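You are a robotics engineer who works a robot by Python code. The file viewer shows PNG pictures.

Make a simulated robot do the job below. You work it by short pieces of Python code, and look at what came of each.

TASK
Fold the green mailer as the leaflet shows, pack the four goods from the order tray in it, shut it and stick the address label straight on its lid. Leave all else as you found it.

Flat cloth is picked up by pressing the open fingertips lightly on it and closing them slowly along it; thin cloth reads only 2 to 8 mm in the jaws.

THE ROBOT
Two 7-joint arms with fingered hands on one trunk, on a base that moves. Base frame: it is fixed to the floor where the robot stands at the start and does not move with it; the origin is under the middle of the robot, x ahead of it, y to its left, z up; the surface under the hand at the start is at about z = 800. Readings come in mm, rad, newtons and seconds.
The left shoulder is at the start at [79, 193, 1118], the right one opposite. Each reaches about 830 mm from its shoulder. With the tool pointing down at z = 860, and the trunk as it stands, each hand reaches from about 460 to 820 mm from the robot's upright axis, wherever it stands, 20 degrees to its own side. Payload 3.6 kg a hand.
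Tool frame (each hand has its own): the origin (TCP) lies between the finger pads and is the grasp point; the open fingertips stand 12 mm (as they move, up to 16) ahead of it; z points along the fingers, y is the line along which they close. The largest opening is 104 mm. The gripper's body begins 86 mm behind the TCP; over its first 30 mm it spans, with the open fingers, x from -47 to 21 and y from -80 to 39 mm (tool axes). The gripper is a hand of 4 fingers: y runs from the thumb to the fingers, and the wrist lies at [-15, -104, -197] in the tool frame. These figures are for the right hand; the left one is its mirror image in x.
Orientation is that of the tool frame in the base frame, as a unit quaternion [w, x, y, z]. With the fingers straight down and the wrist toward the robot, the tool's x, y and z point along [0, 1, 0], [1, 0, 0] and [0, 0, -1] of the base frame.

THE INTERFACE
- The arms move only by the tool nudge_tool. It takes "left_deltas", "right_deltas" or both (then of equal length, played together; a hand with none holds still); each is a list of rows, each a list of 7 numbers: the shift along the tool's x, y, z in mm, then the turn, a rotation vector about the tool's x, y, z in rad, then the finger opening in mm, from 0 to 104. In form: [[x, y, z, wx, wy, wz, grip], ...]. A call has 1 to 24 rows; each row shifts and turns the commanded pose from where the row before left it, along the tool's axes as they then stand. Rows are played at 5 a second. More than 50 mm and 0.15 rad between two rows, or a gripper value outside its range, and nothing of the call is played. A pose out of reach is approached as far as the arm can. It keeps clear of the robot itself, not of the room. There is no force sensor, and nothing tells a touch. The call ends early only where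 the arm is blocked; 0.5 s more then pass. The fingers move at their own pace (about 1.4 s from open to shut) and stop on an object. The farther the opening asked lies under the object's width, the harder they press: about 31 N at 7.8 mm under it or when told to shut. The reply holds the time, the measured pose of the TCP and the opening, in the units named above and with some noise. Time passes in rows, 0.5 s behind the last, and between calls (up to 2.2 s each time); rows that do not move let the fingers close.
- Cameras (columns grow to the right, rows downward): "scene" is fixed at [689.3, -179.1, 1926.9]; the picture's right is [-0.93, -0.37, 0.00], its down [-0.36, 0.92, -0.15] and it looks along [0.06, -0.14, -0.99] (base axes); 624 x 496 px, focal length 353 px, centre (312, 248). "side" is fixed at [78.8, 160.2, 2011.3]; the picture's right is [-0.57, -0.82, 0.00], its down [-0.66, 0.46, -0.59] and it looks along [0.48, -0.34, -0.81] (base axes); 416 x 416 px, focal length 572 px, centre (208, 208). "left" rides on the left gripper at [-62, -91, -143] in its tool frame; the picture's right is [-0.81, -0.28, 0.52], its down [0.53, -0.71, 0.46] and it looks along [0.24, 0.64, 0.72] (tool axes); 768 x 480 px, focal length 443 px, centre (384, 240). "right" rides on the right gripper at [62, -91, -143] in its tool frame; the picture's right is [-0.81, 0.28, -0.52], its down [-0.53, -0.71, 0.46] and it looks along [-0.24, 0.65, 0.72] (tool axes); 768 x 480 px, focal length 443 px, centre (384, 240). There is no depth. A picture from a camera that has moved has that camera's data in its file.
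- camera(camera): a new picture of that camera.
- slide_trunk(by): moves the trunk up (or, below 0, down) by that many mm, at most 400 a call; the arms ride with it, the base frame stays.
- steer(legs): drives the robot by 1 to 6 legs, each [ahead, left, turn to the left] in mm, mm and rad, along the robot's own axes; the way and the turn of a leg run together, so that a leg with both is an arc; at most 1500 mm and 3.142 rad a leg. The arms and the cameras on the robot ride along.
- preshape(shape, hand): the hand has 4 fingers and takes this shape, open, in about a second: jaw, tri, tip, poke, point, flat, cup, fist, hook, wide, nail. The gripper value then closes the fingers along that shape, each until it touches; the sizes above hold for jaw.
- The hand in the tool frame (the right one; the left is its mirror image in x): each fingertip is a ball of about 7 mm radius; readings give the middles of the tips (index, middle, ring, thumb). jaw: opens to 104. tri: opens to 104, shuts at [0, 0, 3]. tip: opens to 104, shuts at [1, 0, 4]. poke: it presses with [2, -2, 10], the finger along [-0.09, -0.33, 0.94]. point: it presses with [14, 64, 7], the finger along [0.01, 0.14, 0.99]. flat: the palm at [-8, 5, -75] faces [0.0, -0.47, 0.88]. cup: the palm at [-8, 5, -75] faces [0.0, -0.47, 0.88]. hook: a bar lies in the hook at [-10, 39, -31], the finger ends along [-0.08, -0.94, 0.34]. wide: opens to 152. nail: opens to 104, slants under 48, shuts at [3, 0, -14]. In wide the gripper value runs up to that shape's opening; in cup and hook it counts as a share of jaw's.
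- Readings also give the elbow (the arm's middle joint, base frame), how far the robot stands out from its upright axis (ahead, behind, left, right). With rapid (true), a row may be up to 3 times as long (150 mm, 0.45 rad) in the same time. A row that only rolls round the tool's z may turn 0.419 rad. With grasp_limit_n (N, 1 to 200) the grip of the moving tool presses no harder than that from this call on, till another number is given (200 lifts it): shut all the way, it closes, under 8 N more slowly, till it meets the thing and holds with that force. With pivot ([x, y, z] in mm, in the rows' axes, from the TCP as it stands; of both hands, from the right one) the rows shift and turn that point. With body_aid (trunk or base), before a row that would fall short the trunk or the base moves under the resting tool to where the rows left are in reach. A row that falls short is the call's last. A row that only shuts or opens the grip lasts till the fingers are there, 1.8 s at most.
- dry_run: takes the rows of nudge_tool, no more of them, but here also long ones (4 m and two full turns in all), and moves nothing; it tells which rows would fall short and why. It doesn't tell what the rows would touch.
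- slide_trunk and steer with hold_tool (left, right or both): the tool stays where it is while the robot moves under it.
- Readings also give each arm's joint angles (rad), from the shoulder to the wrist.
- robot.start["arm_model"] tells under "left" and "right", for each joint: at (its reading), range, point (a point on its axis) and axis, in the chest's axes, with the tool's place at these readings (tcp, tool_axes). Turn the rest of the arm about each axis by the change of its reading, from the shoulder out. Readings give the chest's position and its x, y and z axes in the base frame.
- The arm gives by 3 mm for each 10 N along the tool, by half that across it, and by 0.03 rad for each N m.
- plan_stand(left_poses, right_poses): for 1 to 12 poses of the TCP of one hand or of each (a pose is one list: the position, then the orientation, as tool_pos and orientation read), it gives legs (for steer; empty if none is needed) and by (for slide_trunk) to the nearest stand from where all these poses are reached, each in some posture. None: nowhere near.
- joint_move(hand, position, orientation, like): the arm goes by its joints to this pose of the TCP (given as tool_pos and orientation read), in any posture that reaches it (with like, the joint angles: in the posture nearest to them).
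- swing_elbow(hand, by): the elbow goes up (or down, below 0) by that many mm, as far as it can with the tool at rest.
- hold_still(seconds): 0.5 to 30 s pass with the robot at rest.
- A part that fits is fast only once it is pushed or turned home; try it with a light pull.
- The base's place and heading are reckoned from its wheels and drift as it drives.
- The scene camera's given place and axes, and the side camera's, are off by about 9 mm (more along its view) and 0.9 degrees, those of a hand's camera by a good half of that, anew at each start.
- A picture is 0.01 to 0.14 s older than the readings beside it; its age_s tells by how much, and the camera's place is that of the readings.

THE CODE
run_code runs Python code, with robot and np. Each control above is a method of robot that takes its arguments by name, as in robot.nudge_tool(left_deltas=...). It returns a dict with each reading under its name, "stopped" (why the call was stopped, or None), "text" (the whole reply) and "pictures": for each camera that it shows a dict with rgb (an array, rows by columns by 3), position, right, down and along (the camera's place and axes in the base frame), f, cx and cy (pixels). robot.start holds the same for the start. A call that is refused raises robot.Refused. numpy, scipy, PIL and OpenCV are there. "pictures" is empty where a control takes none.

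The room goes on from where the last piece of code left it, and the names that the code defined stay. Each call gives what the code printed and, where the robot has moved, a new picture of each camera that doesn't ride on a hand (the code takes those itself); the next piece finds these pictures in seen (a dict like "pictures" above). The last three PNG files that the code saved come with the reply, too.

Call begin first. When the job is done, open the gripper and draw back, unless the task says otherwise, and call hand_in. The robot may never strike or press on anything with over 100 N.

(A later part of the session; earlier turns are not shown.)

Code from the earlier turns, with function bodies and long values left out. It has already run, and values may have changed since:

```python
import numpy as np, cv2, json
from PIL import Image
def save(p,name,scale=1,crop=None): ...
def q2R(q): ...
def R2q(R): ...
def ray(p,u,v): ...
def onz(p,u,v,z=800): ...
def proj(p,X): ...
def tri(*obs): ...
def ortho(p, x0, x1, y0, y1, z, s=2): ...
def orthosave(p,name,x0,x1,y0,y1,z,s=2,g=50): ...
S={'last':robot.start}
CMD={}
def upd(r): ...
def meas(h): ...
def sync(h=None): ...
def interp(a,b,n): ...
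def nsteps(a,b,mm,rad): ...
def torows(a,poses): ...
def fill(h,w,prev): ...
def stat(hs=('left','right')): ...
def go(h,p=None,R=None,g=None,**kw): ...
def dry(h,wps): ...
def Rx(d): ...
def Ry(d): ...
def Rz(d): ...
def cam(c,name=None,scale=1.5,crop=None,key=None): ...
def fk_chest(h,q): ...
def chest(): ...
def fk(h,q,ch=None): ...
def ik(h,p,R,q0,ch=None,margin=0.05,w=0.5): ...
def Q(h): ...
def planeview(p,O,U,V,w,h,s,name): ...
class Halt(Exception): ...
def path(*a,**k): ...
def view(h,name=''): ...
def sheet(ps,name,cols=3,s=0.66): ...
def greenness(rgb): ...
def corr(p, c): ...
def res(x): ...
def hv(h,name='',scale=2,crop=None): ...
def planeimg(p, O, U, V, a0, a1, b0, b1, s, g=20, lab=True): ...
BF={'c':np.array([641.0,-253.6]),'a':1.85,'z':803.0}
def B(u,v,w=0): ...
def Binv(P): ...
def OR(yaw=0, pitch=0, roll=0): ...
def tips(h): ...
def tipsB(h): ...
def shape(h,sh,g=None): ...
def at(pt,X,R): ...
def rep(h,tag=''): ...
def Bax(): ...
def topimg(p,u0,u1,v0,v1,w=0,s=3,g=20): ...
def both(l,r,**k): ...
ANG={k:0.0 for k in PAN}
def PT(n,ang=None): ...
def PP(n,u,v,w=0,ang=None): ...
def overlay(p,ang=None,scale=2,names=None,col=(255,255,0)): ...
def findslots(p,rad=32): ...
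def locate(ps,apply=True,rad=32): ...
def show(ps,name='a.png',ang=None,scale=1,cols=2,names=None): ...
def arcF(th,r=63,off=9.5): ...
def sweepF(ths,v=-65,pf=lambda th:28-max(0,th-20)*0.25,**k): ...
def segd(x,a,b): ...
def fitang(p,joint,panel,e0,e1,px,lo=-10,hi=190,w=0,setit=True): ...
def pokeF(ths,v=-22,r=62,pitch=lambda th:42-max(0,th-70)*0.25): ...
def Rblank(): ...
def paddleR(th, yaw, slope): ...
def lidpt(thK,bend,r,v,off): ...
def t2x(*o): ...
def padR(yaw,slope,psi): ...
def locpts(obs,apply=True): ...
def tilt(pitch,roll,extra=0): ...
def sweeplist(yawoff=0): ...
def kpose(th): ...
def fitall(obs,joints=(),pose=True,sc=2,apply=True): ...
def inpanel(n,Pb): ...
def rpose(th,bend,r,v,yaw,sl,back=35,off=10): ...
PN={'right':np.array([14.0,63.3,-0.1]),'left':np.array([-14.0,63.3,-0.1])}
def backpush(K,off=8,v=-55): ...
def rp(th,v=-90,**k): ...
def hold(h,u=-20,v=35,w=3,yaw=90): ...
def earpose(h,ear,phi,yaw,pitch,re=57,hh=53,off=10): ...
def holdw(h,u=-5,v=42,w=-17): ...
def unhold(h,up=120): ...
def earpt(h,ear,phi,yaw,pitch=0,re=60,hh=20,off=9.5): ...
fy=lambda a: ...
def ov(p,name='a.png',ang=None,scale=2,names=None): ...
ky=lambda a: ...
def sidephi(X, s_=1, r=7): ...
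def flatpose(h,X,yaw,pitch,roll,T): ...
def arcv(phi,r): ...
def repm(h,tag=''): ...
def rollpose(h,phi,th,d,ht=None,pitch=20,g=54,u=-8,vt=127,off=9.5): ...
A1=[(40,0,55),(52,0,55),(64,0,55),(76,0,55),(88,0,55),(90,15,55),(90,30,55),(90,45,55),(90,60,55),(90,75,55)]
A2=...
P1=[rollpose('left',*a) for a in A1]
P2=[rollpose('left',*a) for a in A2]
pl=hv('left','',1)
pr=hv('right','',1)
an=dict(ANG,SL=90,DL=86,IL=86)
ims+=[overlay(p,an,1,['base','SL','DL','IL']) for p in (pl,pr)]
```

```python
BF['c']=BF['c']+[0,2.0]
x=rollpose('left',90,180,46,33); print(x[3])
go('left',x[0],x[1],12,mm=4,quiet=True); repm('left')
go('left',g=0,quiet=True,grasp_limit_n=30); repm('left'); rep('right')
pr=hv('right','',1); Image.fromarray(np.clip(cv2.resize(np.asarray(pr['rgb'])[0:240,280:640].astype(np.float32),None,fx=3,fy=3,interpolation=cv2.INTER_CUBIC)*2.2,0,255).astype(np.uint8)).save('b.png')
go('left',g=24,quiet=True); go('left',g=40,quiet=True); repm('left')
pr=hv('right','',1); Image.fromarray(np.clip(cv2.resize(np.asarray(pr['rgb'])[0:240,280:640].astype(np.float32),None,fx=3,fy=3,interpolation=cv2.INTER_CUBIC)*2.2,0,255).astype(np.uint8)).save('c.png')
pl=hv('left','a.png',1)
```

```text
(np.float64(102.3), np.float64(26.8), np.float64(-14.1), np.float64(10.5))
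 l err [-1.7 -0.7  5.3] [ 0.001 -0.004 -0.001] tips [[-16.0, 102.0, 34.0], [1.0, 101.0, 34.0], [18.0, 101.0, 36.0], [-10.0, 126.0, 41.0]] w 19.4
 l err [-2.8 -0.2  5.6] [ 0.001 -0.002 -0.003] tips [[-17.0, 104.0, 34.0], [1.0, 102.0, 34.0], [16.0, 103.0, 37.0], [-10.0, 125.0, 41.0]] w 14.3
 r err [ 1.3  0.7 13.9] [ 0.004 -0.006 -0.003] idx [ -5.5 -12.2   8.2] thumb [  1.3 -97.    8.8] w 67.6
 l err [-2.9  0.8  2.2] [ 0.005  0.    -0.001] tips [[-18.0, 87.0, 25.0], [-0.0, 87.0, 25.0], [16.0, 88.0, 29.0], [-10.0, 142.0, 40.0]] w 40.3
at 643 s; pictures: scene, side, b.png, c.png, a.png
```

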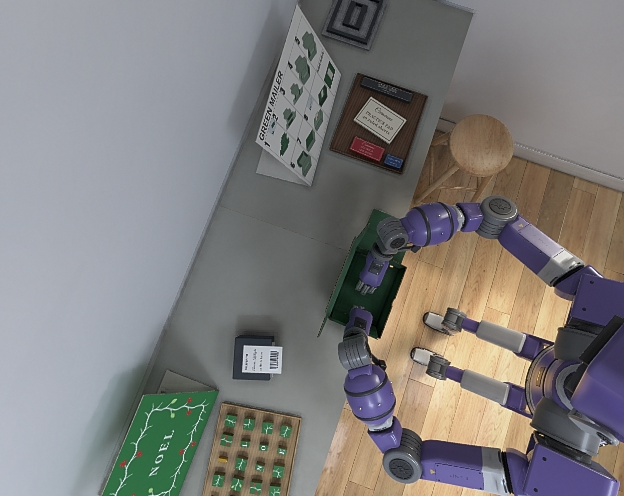

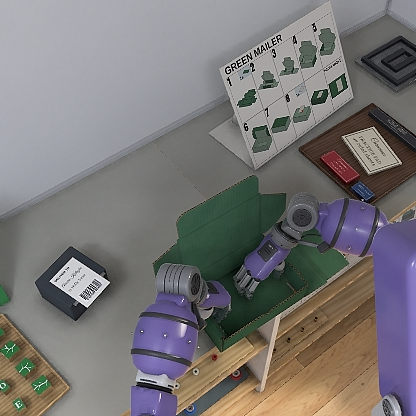

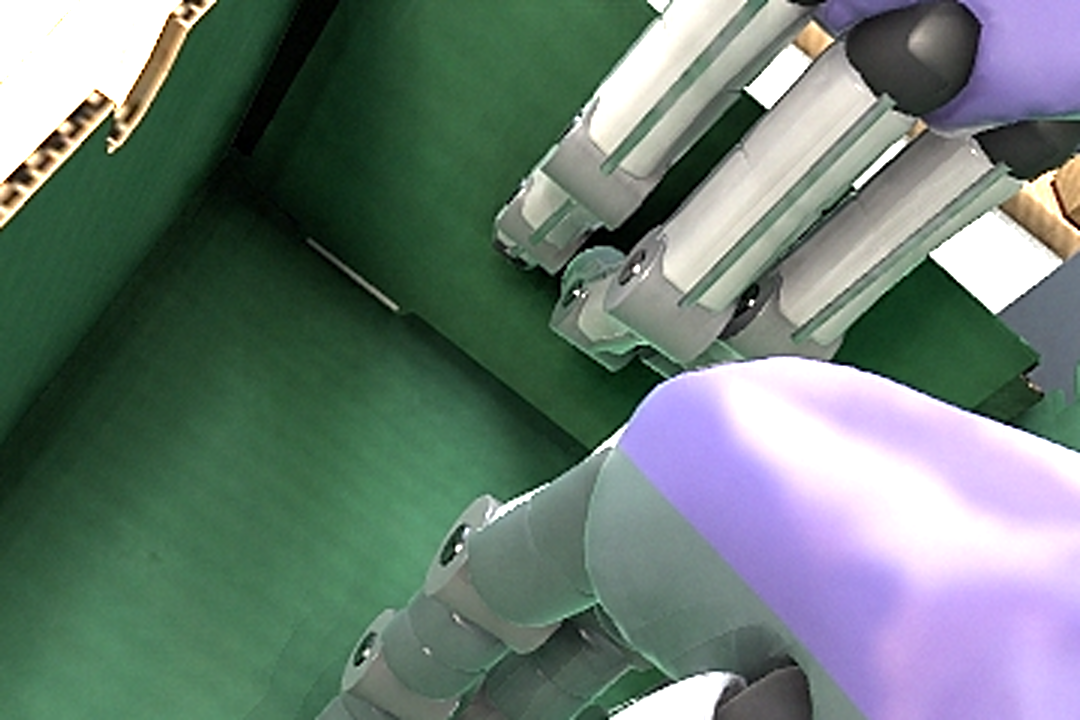

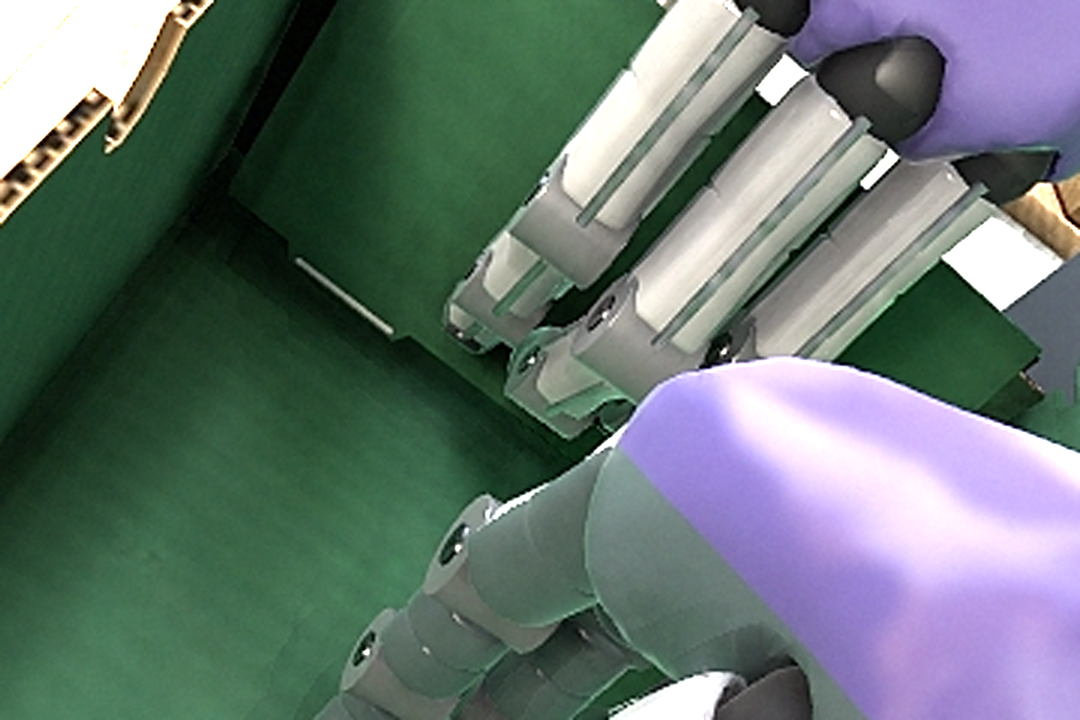

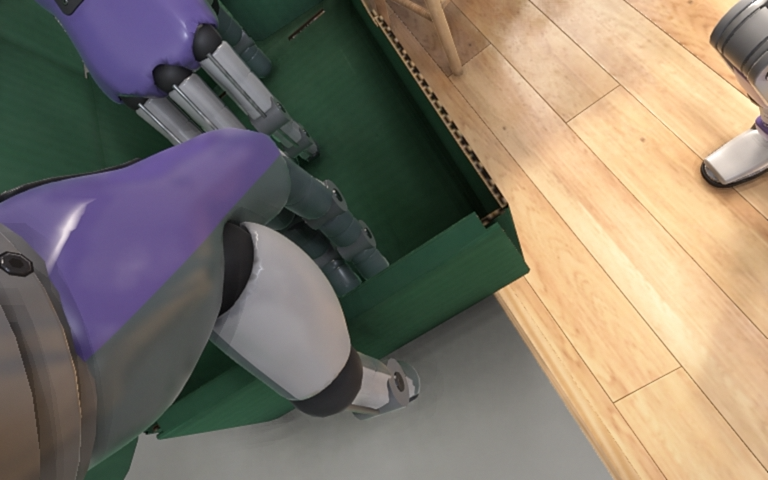

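```python
def zoom(p,X,name=None,r=60,k=8,gain=2.2,marks=()):
    c=proj(p,X); x0,y0=int(c[0]-r),int(c[1]-r*0.75)
    im=np.asarray(p['rgb']).astype(np.float32); im=cv2.copyMakeBorder(im,300,300,300,300,0)
    im=im[y0+300:y0+300+int(1.5*r),x0+300:x0+300+2*r]
    im=np.clip(cv2.resize(im,None,fx=k,fy=k,interpolation=cv2.INTER_CUBIC)*gain,0,255).astype(np.uint8)
    for m in marks:
        q=(proj(p,m)-[x0,y0])*k; cv2.circle(im,(int(q[0]),int(q[1])),2,(255,60,0),-1)
    if name: Image.fromarray(im).save(name)
    return im
def slotm(a,b): return [B(a*40.4+c,b*111.4+d) for c,d in ((-15.5,-2.4),(15.5,-2.4),(15.5,2.4),(-15.5,2.4))]
go('left',g=0,quiet=True); repm('left')
go('right',B(0,-52,30),mm=8,quiet=True,tol=17); repm('left')
go('right',B(0,-40,90),OR(100,-5),quiet=True)
pr=hv('right','a.png',2)
sheet([zoom(pr,B(a*40.4,111.4,0),r=45,marks=slotm(a,1)) for a in (-1,1)],'b.png',2,1)
```

```text
l err [ 0.1  7.6 -0.9] [0.011 0.001 0.006] tips [[-14.0, 107.0, 27.0], [3.0, 105.0, 28.0], [20.0, 103.0, 29.0], [-8.0, 126.0, 34.0]] w 19.6
 l err [-1.9  0.3  0.6] [ 0.001  0.002 -0.002] tips [[-17.0, 98.0, 29.0], [-0.0, 97.0, 30.0], [17.0, 97.0, 30.0], [-11.0, 117.0, 35.0]] w 15.3
at 647 s; pictures: scene, side, a.png, b.png
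```

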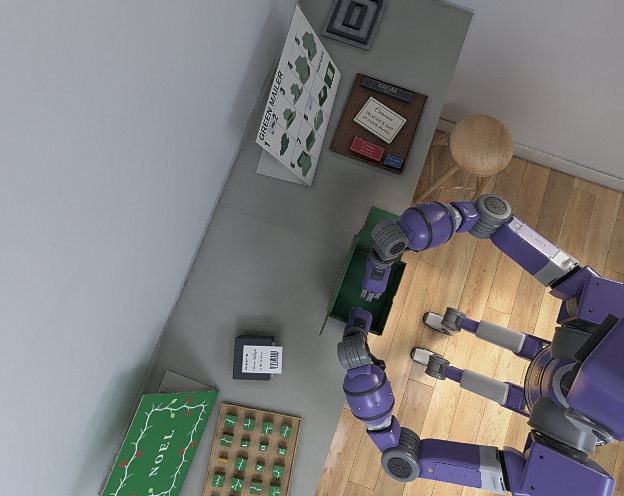

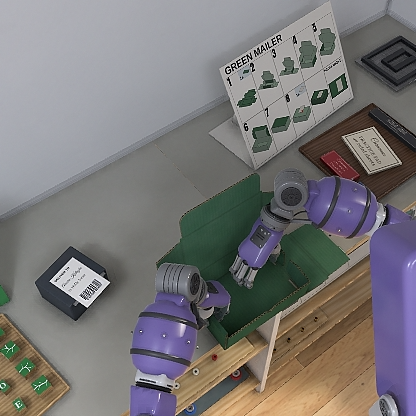

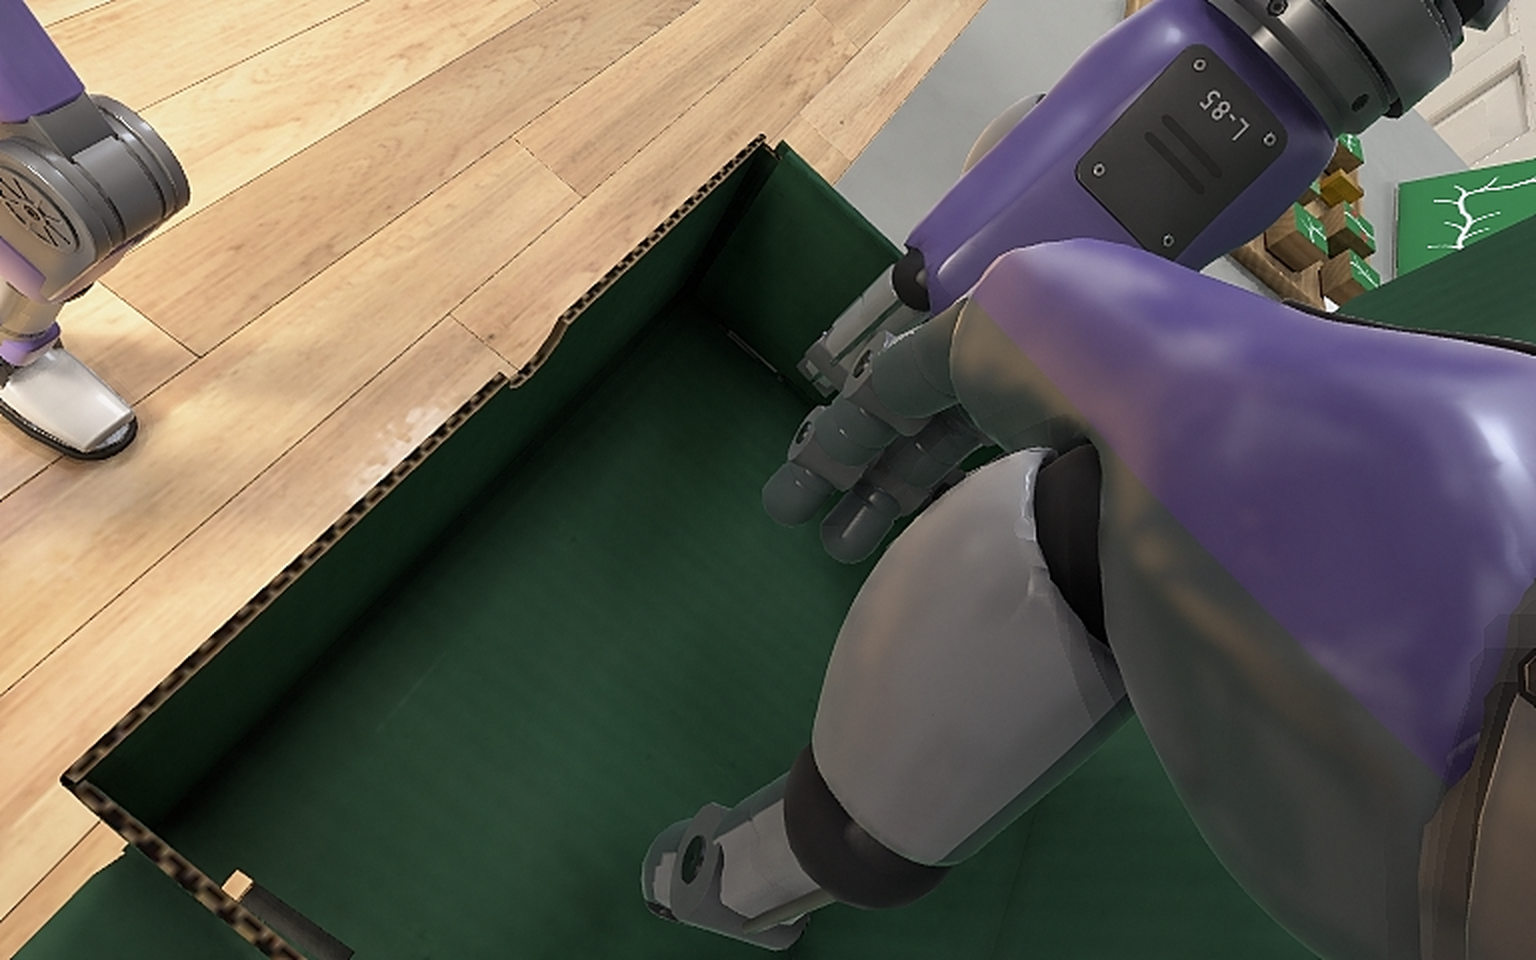

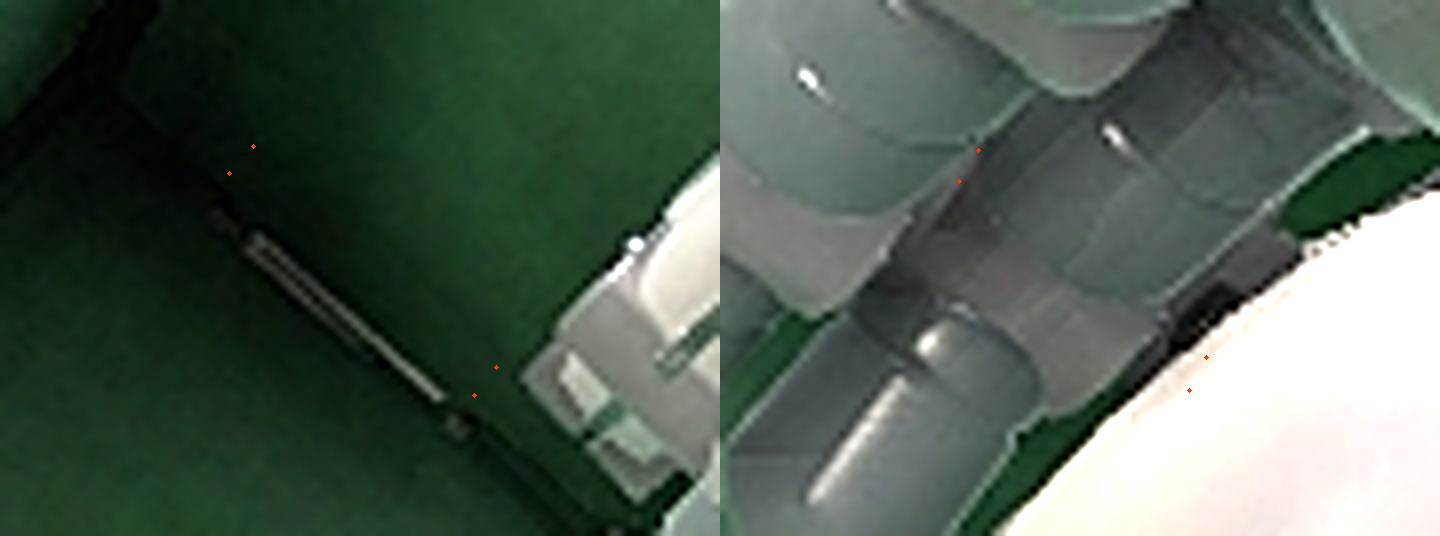

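```python
BF['c']=BF['c']+[0,-6]
im0=zoom(pr,B(-40.4,111.4,0),r=45,gain=3)
go('left',g=20,quiet=True); go('left',g=32,quiet=True); repm('left')
pr=hv('right','a.png',2)
sheet([im0,zoom(pr,B(-40.4,111.4,0),r=45,gain=3)],'b.png',2,1)
```

```text
l err [-2.9  2.2 -0.3] [ 0.003  0.002 -0.002] tips [[-16.0, 98.0, 23.0], [0.0, 99.0, 24.0], [16.0, 98.0, 28.0], [-11.0, 146.0, 38.0]] w 33.4
at 650 s; pictures: scene, side, a.png, b.png
```

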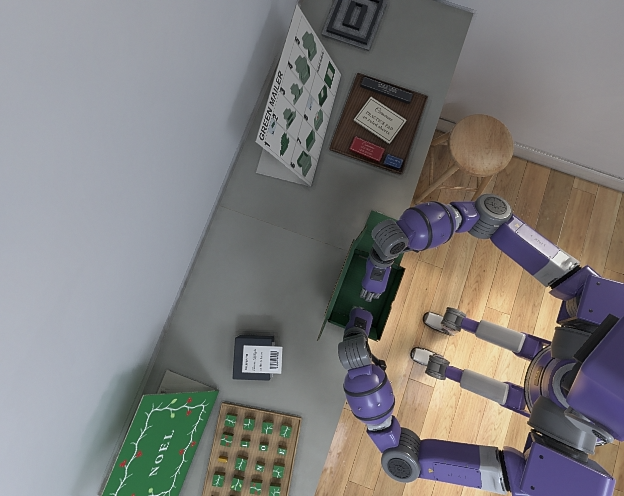

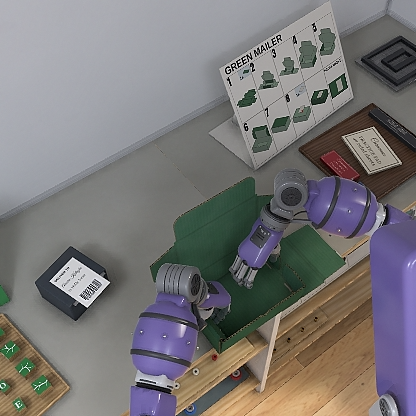

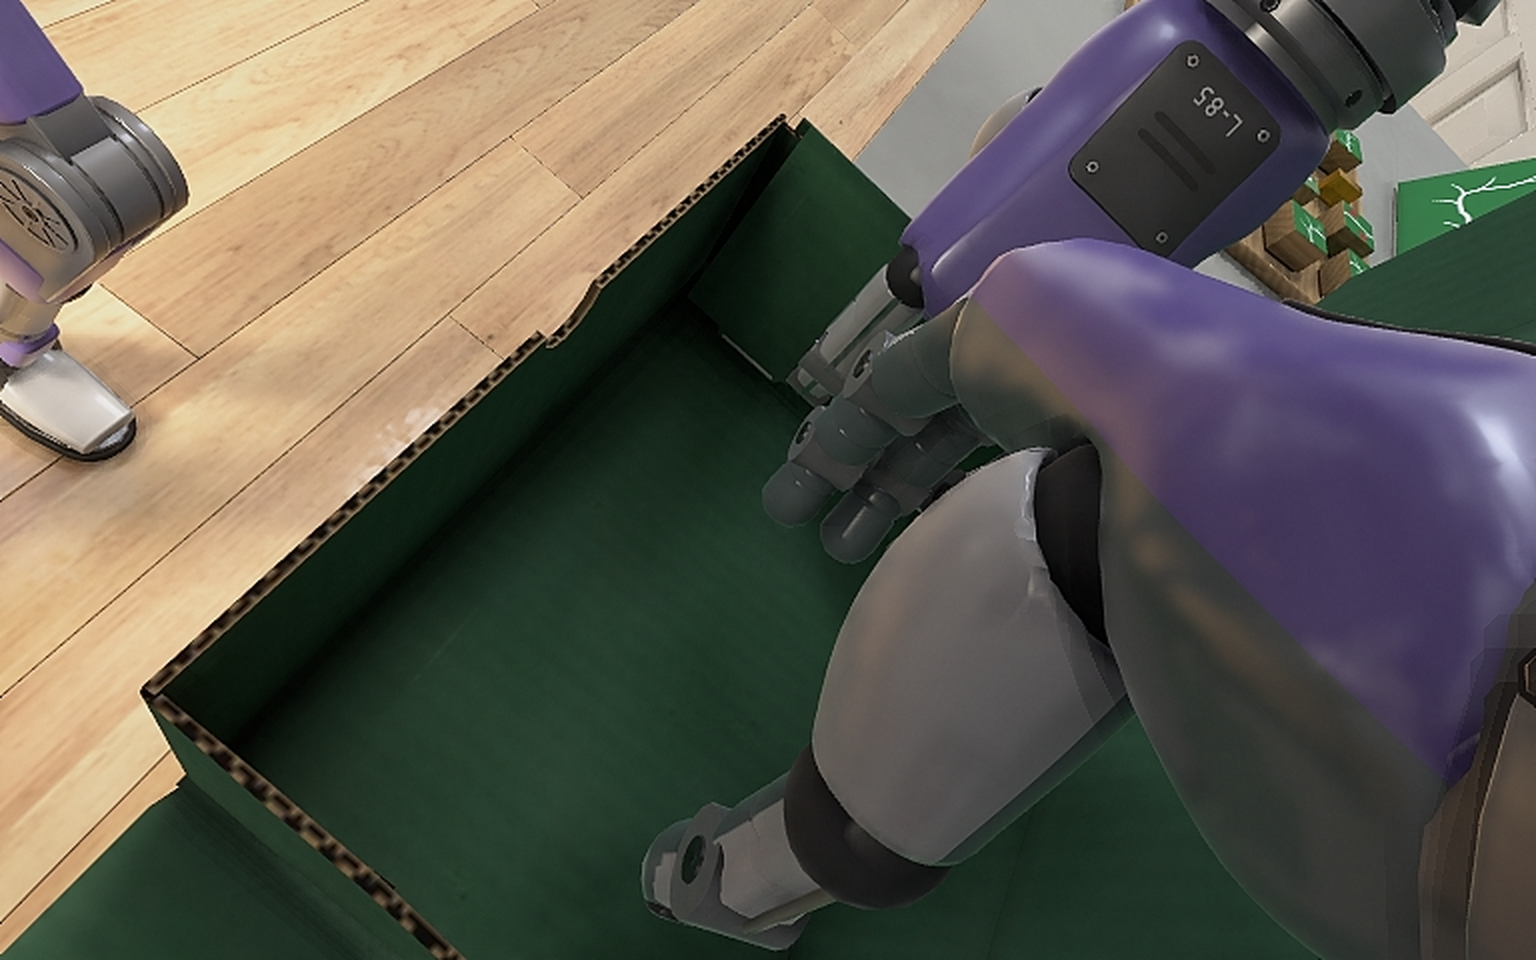

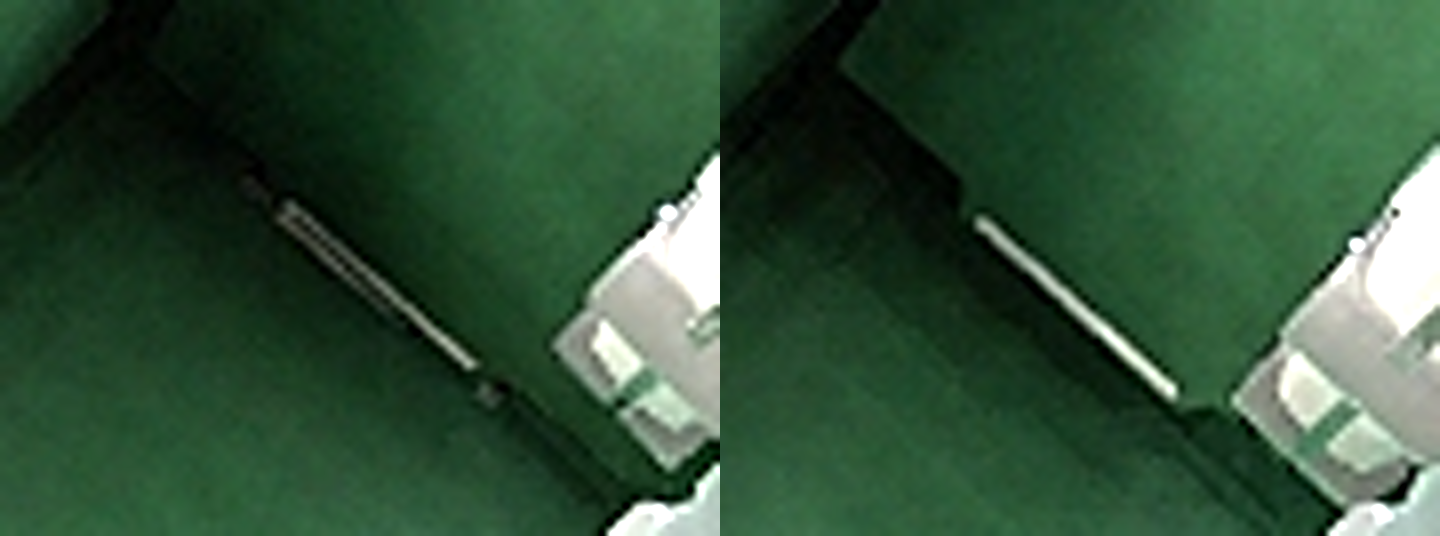

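```python
go('left',g=0,quiet=True,grasp_limit_n=20); repm('left')
p,R=meas('left'); print(Binv(p))
go('left',CMD['left'][0],OR(-90,-6),mm=4,rad=0.04,quiet=True); repm('left')
go('right',B(-40,-40,150),OR(70,0),quiet=True)
shape('right','point',0)
pl=hv('left','',1); ov(pl,'a.png',dict(ANG,SL=90,DL=90,IL=90))
pr=hv('right','',1); ov(pr,'b.png',dict(ANG,SL=90,DL=90,IL=90))
```

```text
l err [-2.8  2.2 -0.5] [ 0.003  0.002 -0.002] tips [[-16.0, 109.0, 29.0], [-0.0, 108.0, 28.0], [17.0, 107.0, 30.0], [-12.0, 128.0, 36.0]] w 20.0
[-10.776 121.341  33.4  ]
 l err [-1.5 -0.4  0.3] [-0.001  0.002 -0.003] tips [[-15.0, 108.0, 29.0], [2.0, 108.0, 30.0], [19.0, 109.0, 33.0], [-9.0, 126.0, 34.0]] w 9.6
at 656 s; pictures: scene, side, a.png, b.png
```

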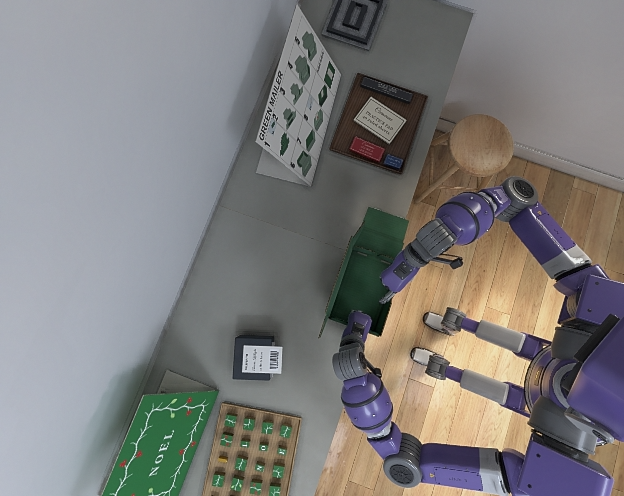

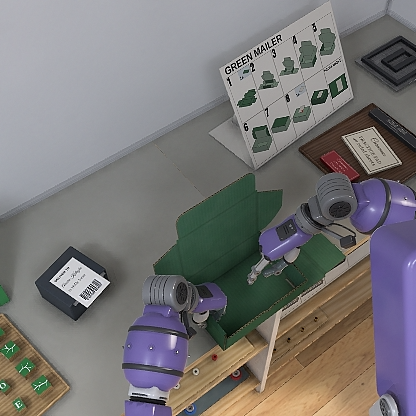

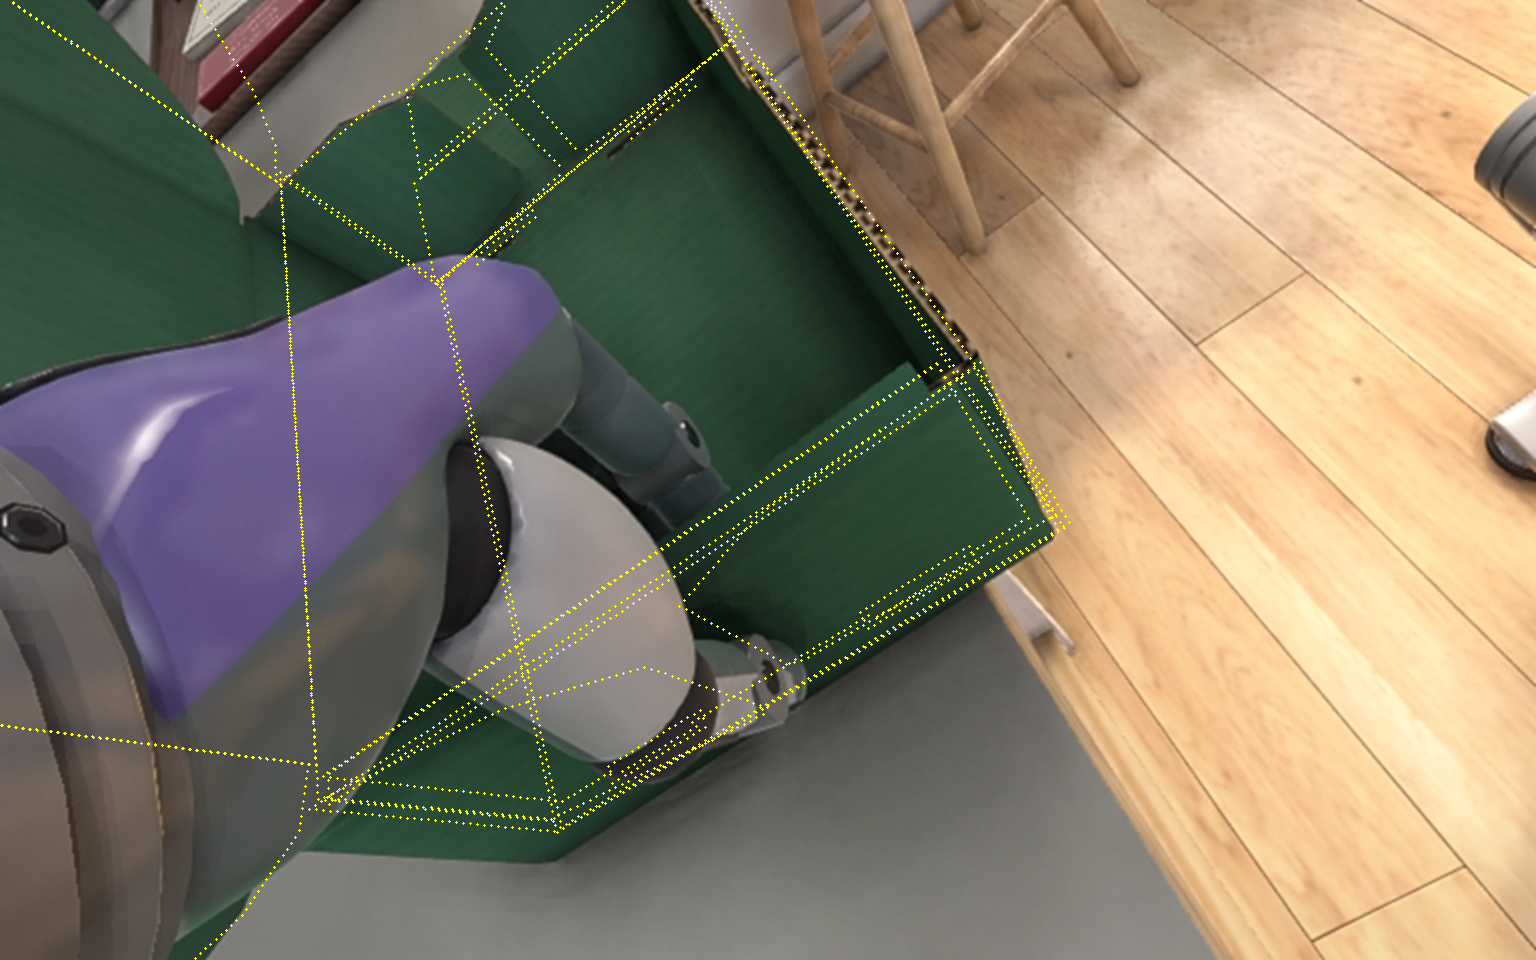

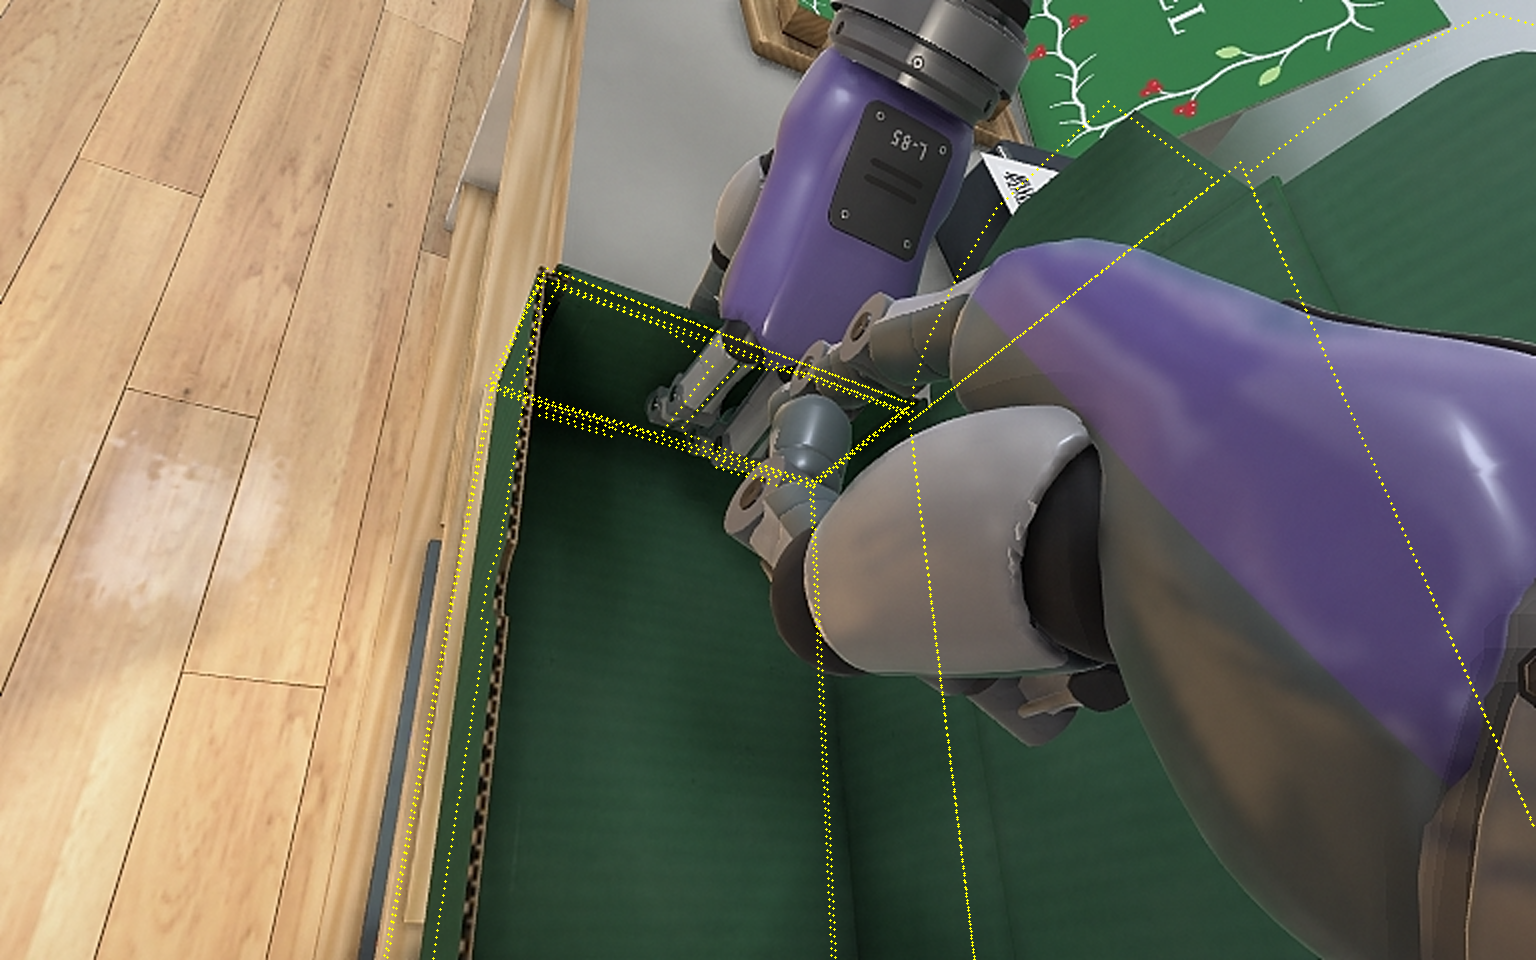

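```python
def crop(p,cx,cy,r=45,k=8,gain=2.0,lab=True):
    x0,y0=int(cx-r),int(cy-r*0.75)
    im=np.asarray(p['rgb']).astype(np.float32); im=cv2.copyMakeBorder(im,300,300,300,300,0)
    im=im[y0+300:y0+300+int(1.5*r),x0+300:x0+300+2*r]
    im=np.clip(cv2.resize(im,None,fx=k,fy=k,interpolation=cv2.INTER_CUBIC)*gain,0,255).astype(np.uint8).copy()
    if lab:
        for X in range((x0//10+1)*10,x0+2*r,10):
            cv2.putText(im,str(X),((X-x0)*k-12,12),0,0.4,(255,60,0),1)
            for Y in range((y0//10+1)*10,y0+int(1.5*r),10): cv2.circle(im,((X-x0)*k,(Y-y0)*k),1,(255,255,0),-1)
        for Y in range((y0//10+1)*10,y0+int(1.5*r),10): cv2.putText(im,str(Y),(1,(Y-y0)*k+4),0,0.4,(255,60,0),1)
    return im
sheet([crop(pl,465,190),crop(pr,290,145),crop(pr,450,200),crop(pr,290,205,gain=4)],'a.png',2,1)
```

```text
at 656 s; pictures: a.png
```

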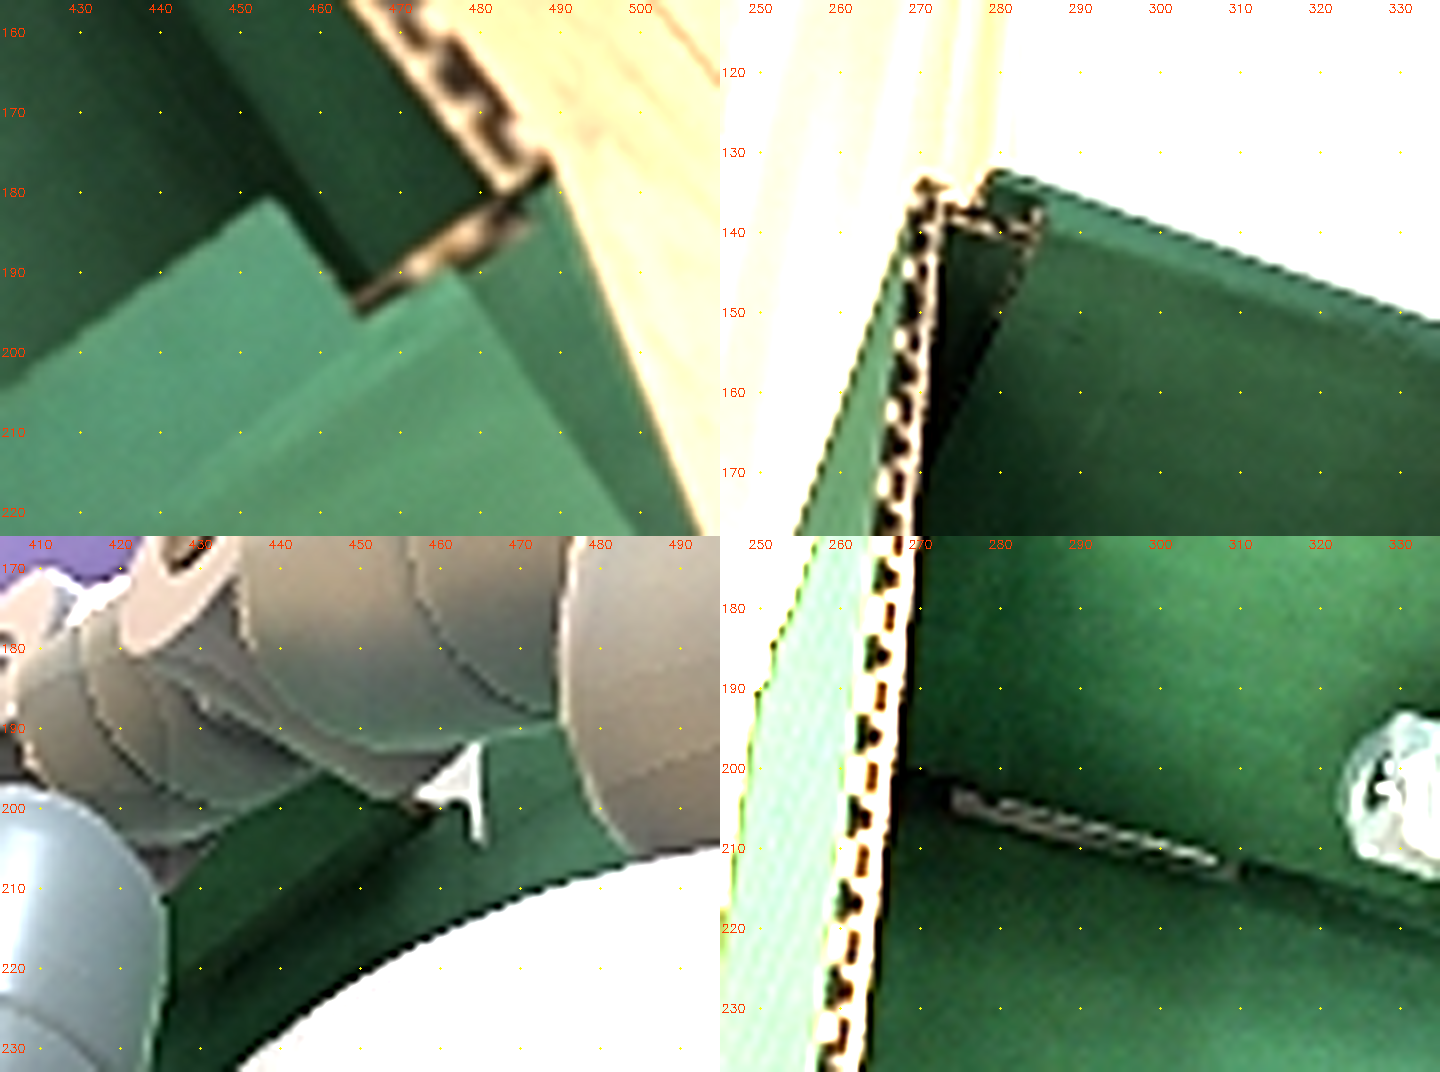

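```python
for n,a,b in [('strip in',(453.5,180.5),(285.5,137.5)),('SL top',(476,189),(278.5,132.5)),('F top',(485,178),(271,133.5))]:
    X,e=tri((pl,*a),(pr,*b)); print(n,Binv(X).round(1),e)
for px in [(453.5,180.5),(420,204),(365,244),(340,262)]: print(Binv(onz(pl,*px,803+76)).round(1))
print('tab',[Binv(onz(pr,*px,803)).round(1) for px in [(274,204),(307,211.5)]])
print('bottom',[Binv(onz(pl,*px,801)).round(1) for px in [(527,268),(278,431)]])
```

```text
strip in [-70.5 112.   78.5] [array([ 1.8, -0.9]), array([0.9, 0.3])]
SL top [-74.9 117.4  75.2] [array([ 1.7, -0.8]), array([0.9, 0.3])]
F top [-79.3 115.   74.1] [array([ 2.2, -1.1]), array([1.1, 0.4])]
[-69.8 110.   76. ]
[-56.3 110.3  76. ]
[-32.7 111.2  76. ]
[-21.5 111.6  76. ]
tab [array([-52.9, 113.8,   0. ]), array([-24.3, 116.3,   0. ])]
bottom [array([-73.5, 116.9,  -2. ]), array([ 80.3, 123.7,  -2. ])]
at 656 s; pictures: none, as the robot has not moved
```

```python
print(S['last']['right_fingertips'])
R=OR(30,0)
go('right',at(PN['right'],B(-70,70,130),R),R,quiet=True)
go('right',at(PN['right'],B(-52,113.6,96),R),R,mm=15,quiet=True); rep('right')
pl=hv('left','',1); ims=[crop(pl,430,200,r=90,k=4)]
e=B(-52,113.6,96)-tips('right')[0]; print(e)
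off=np.r_[e[:2],0]
for w in (84,80,76):
    go('right',at(PN['right'],B(-52,113.6,w),R)+off,R,mm=3,quiet=True,tol=14); rep('right'); repm('left')
    pl=hv('left','',1); ims.append(crop(pl,430,200,r=90,k=4))
sheet(ims,'a.png',2,1)
```

```text
[[13.9, 61.5, -0.5], [-9.6, -7.2, -58.1], [-24.4, -9.9, -62.3], [17.5, 30.8, -26.7]]
 r err [1.9 0.3 1.4] [-0.     0.    -0.005] idx [-51.4 112.6  97.8] thumb [-79.8 100.6 124. ] w 0.0
[-0.621  0.953 -1.8  ]
 r err [-0.4 -0.9 -0.8] [ 0.002 -0.001 -0.002] idx [-54.4 112.6  83.7] thumb [-82.8 100.4 109.9] w 0.0
 l err [-1.6 -0.4  0.4] [-0.001  0.004 -0.002] tips [[-15.0, 110.0, 31.0], [1.0, 109.0, 33.0], [18.0, 110.0, 33.0], [-10.0, 129.0, 33.0]] w 9.9
 r err [ 0.7 -0.7  1.6] [ 0.003 -0.002 -0.005] idx [-52.8 113.7  81.2] thumb [-81.7 100.5 108.3] w 0.0
 l err [-1.6 -0.4  0.4] [-0.001  0.004 -0.002] tips [[-15.0, 110.0, 31.0], [1.0, 109.0, 33.0], [18.0, 110.0, 33.0], [-10.0, 129.0, 33.0]] w 10.0
 r err [-0.7  0.3  3.3] [ 0.01  -0.01  -0.001] idx [-53.5 113.6  81.4] thumb [-83.4 101.4 106.4] w 95.8
 l err [-1.7 -0.4  0.4] [-0.001  0.002 -0.003] tips [[-15.0, 110.0, 31.0], [1.0, 109.0, 33.0], [17.0, 110.0, 34.0], [-10.0, 129.0, 33.0]] w 10.0
at 662 s; pictures: scene, side, a.png
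```

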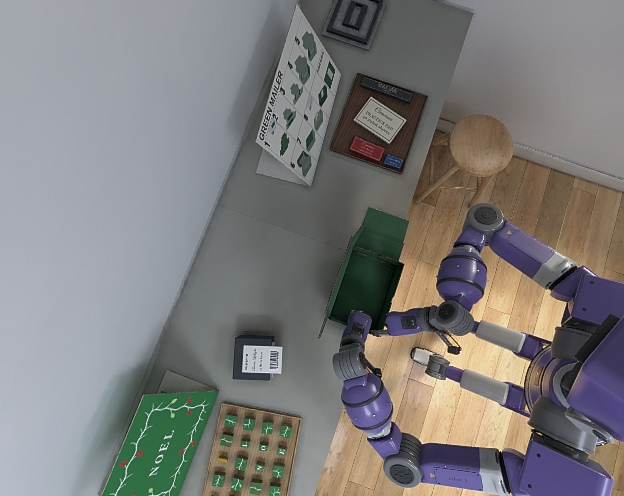

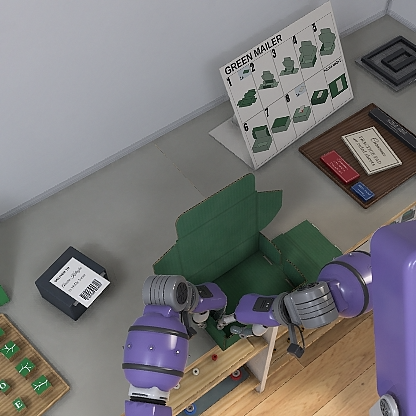

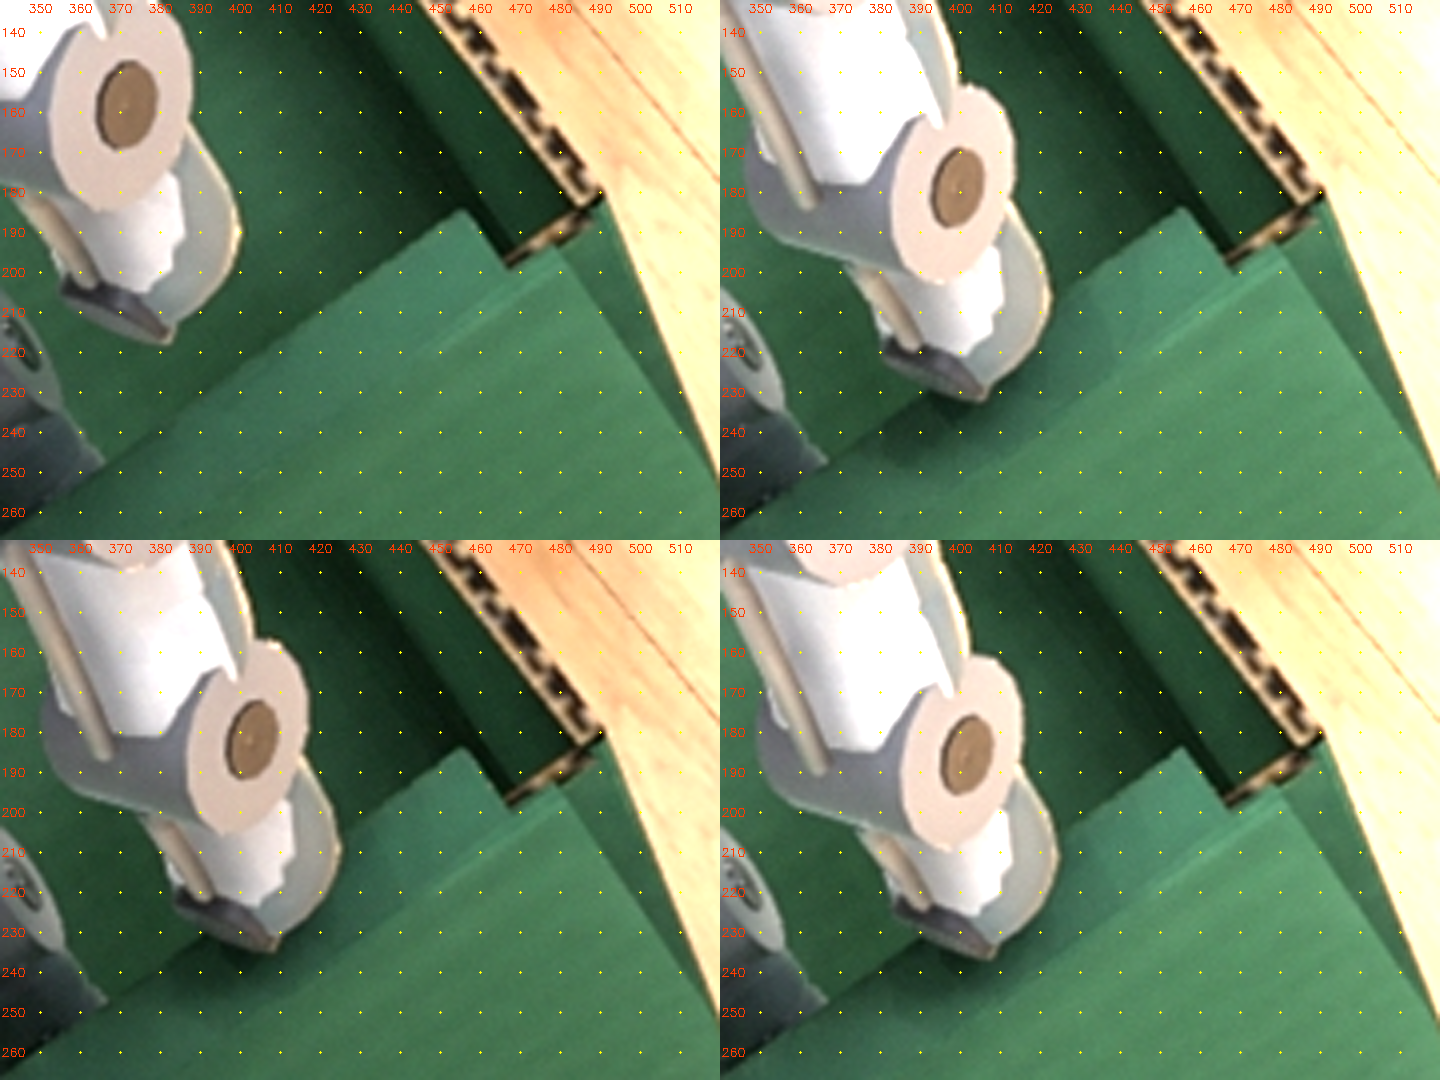

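```python
ims=[]
for w in (72,68):
    go('right',at(PN['right'],B(-51,113.6,w),R)+off,R,mm=3,quiet=True,tol=14); rep('right'); repm('left')
    pl=hv('left','',1); ims.append(crop(pl,430,200,r=90,k=4))
for g in (12,24):
    go('left',g=g,quiet=True); rep('right'); repm('left')
    pl=hv('left','',1); ims.append(crop(pl,430,200,r=90,k=4))
sheet(ims,'a.png',2,1)
pr=hv('right','b.png',2)
```

```text
r err [-1.   1.1  6.1] [ 0.021 -0.019 -0.001] idx [-52.4 115.   80.2] thumb [-83.  101.9 105.7] w 95.8
 l err [-1.8 -0.3  0.5] [-0.001  0.002 -0.003] tips [[-15.0, 110.0, 31.0], [1.0, 109.0, 33.0], [17.0, 110.0, 34.0], [-10.0, 129.0, 33.0]] w 9.9
 r err [-0.3 -0.5  7.5] [ 0.028 -0.032  0.001] idx [-50.1 116.   79.4] thumb [-82.7 100.1 103.5] w 0.0
 l err [-3.2  1.5 -0.2] [ 0.001  0.002 -0.005] tips [[-16.0, 112.0, 30.0], [1.0, 112.0, 32.0], [16.0, 112.0, 33.0], [-10.0, 131.0, 32.0]] w 9.1
 r err [0.7 0.  7.7] [ 0.026 -0.031 -0.001] idx [-50.4 113.3  78.7] thumb [-81.6 100.6 103.6] w 96.1
 l err [-2.2 -1.1 -1.4] [-0.001  0.002 -0.005] tips [[-16.0, 107.0, 29.0], [2.0, 108.0, 31.0], [17.0, 108.0, 31.0], [-10.0, 130.0, 32.0]] w 12.5
 r err [1.  0.  7.8] [ 0.026 -0.031 -0.003] idx [-51.7 114.3  77.3] thumb [-81.2 100.6 103.7] w 0.0
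 l err [-2.3 -1.8  0.5] [-0.001  0.002 -0.005] tips [[-16.0, 98.0, 29.0], [2.0, 97.0, 29.0], [18.0, 98.0, 32.0], [-10.0, 137.0, 34.0]] w 23.9
at 665 s; pictures: scene, side, a.png, b.png
```

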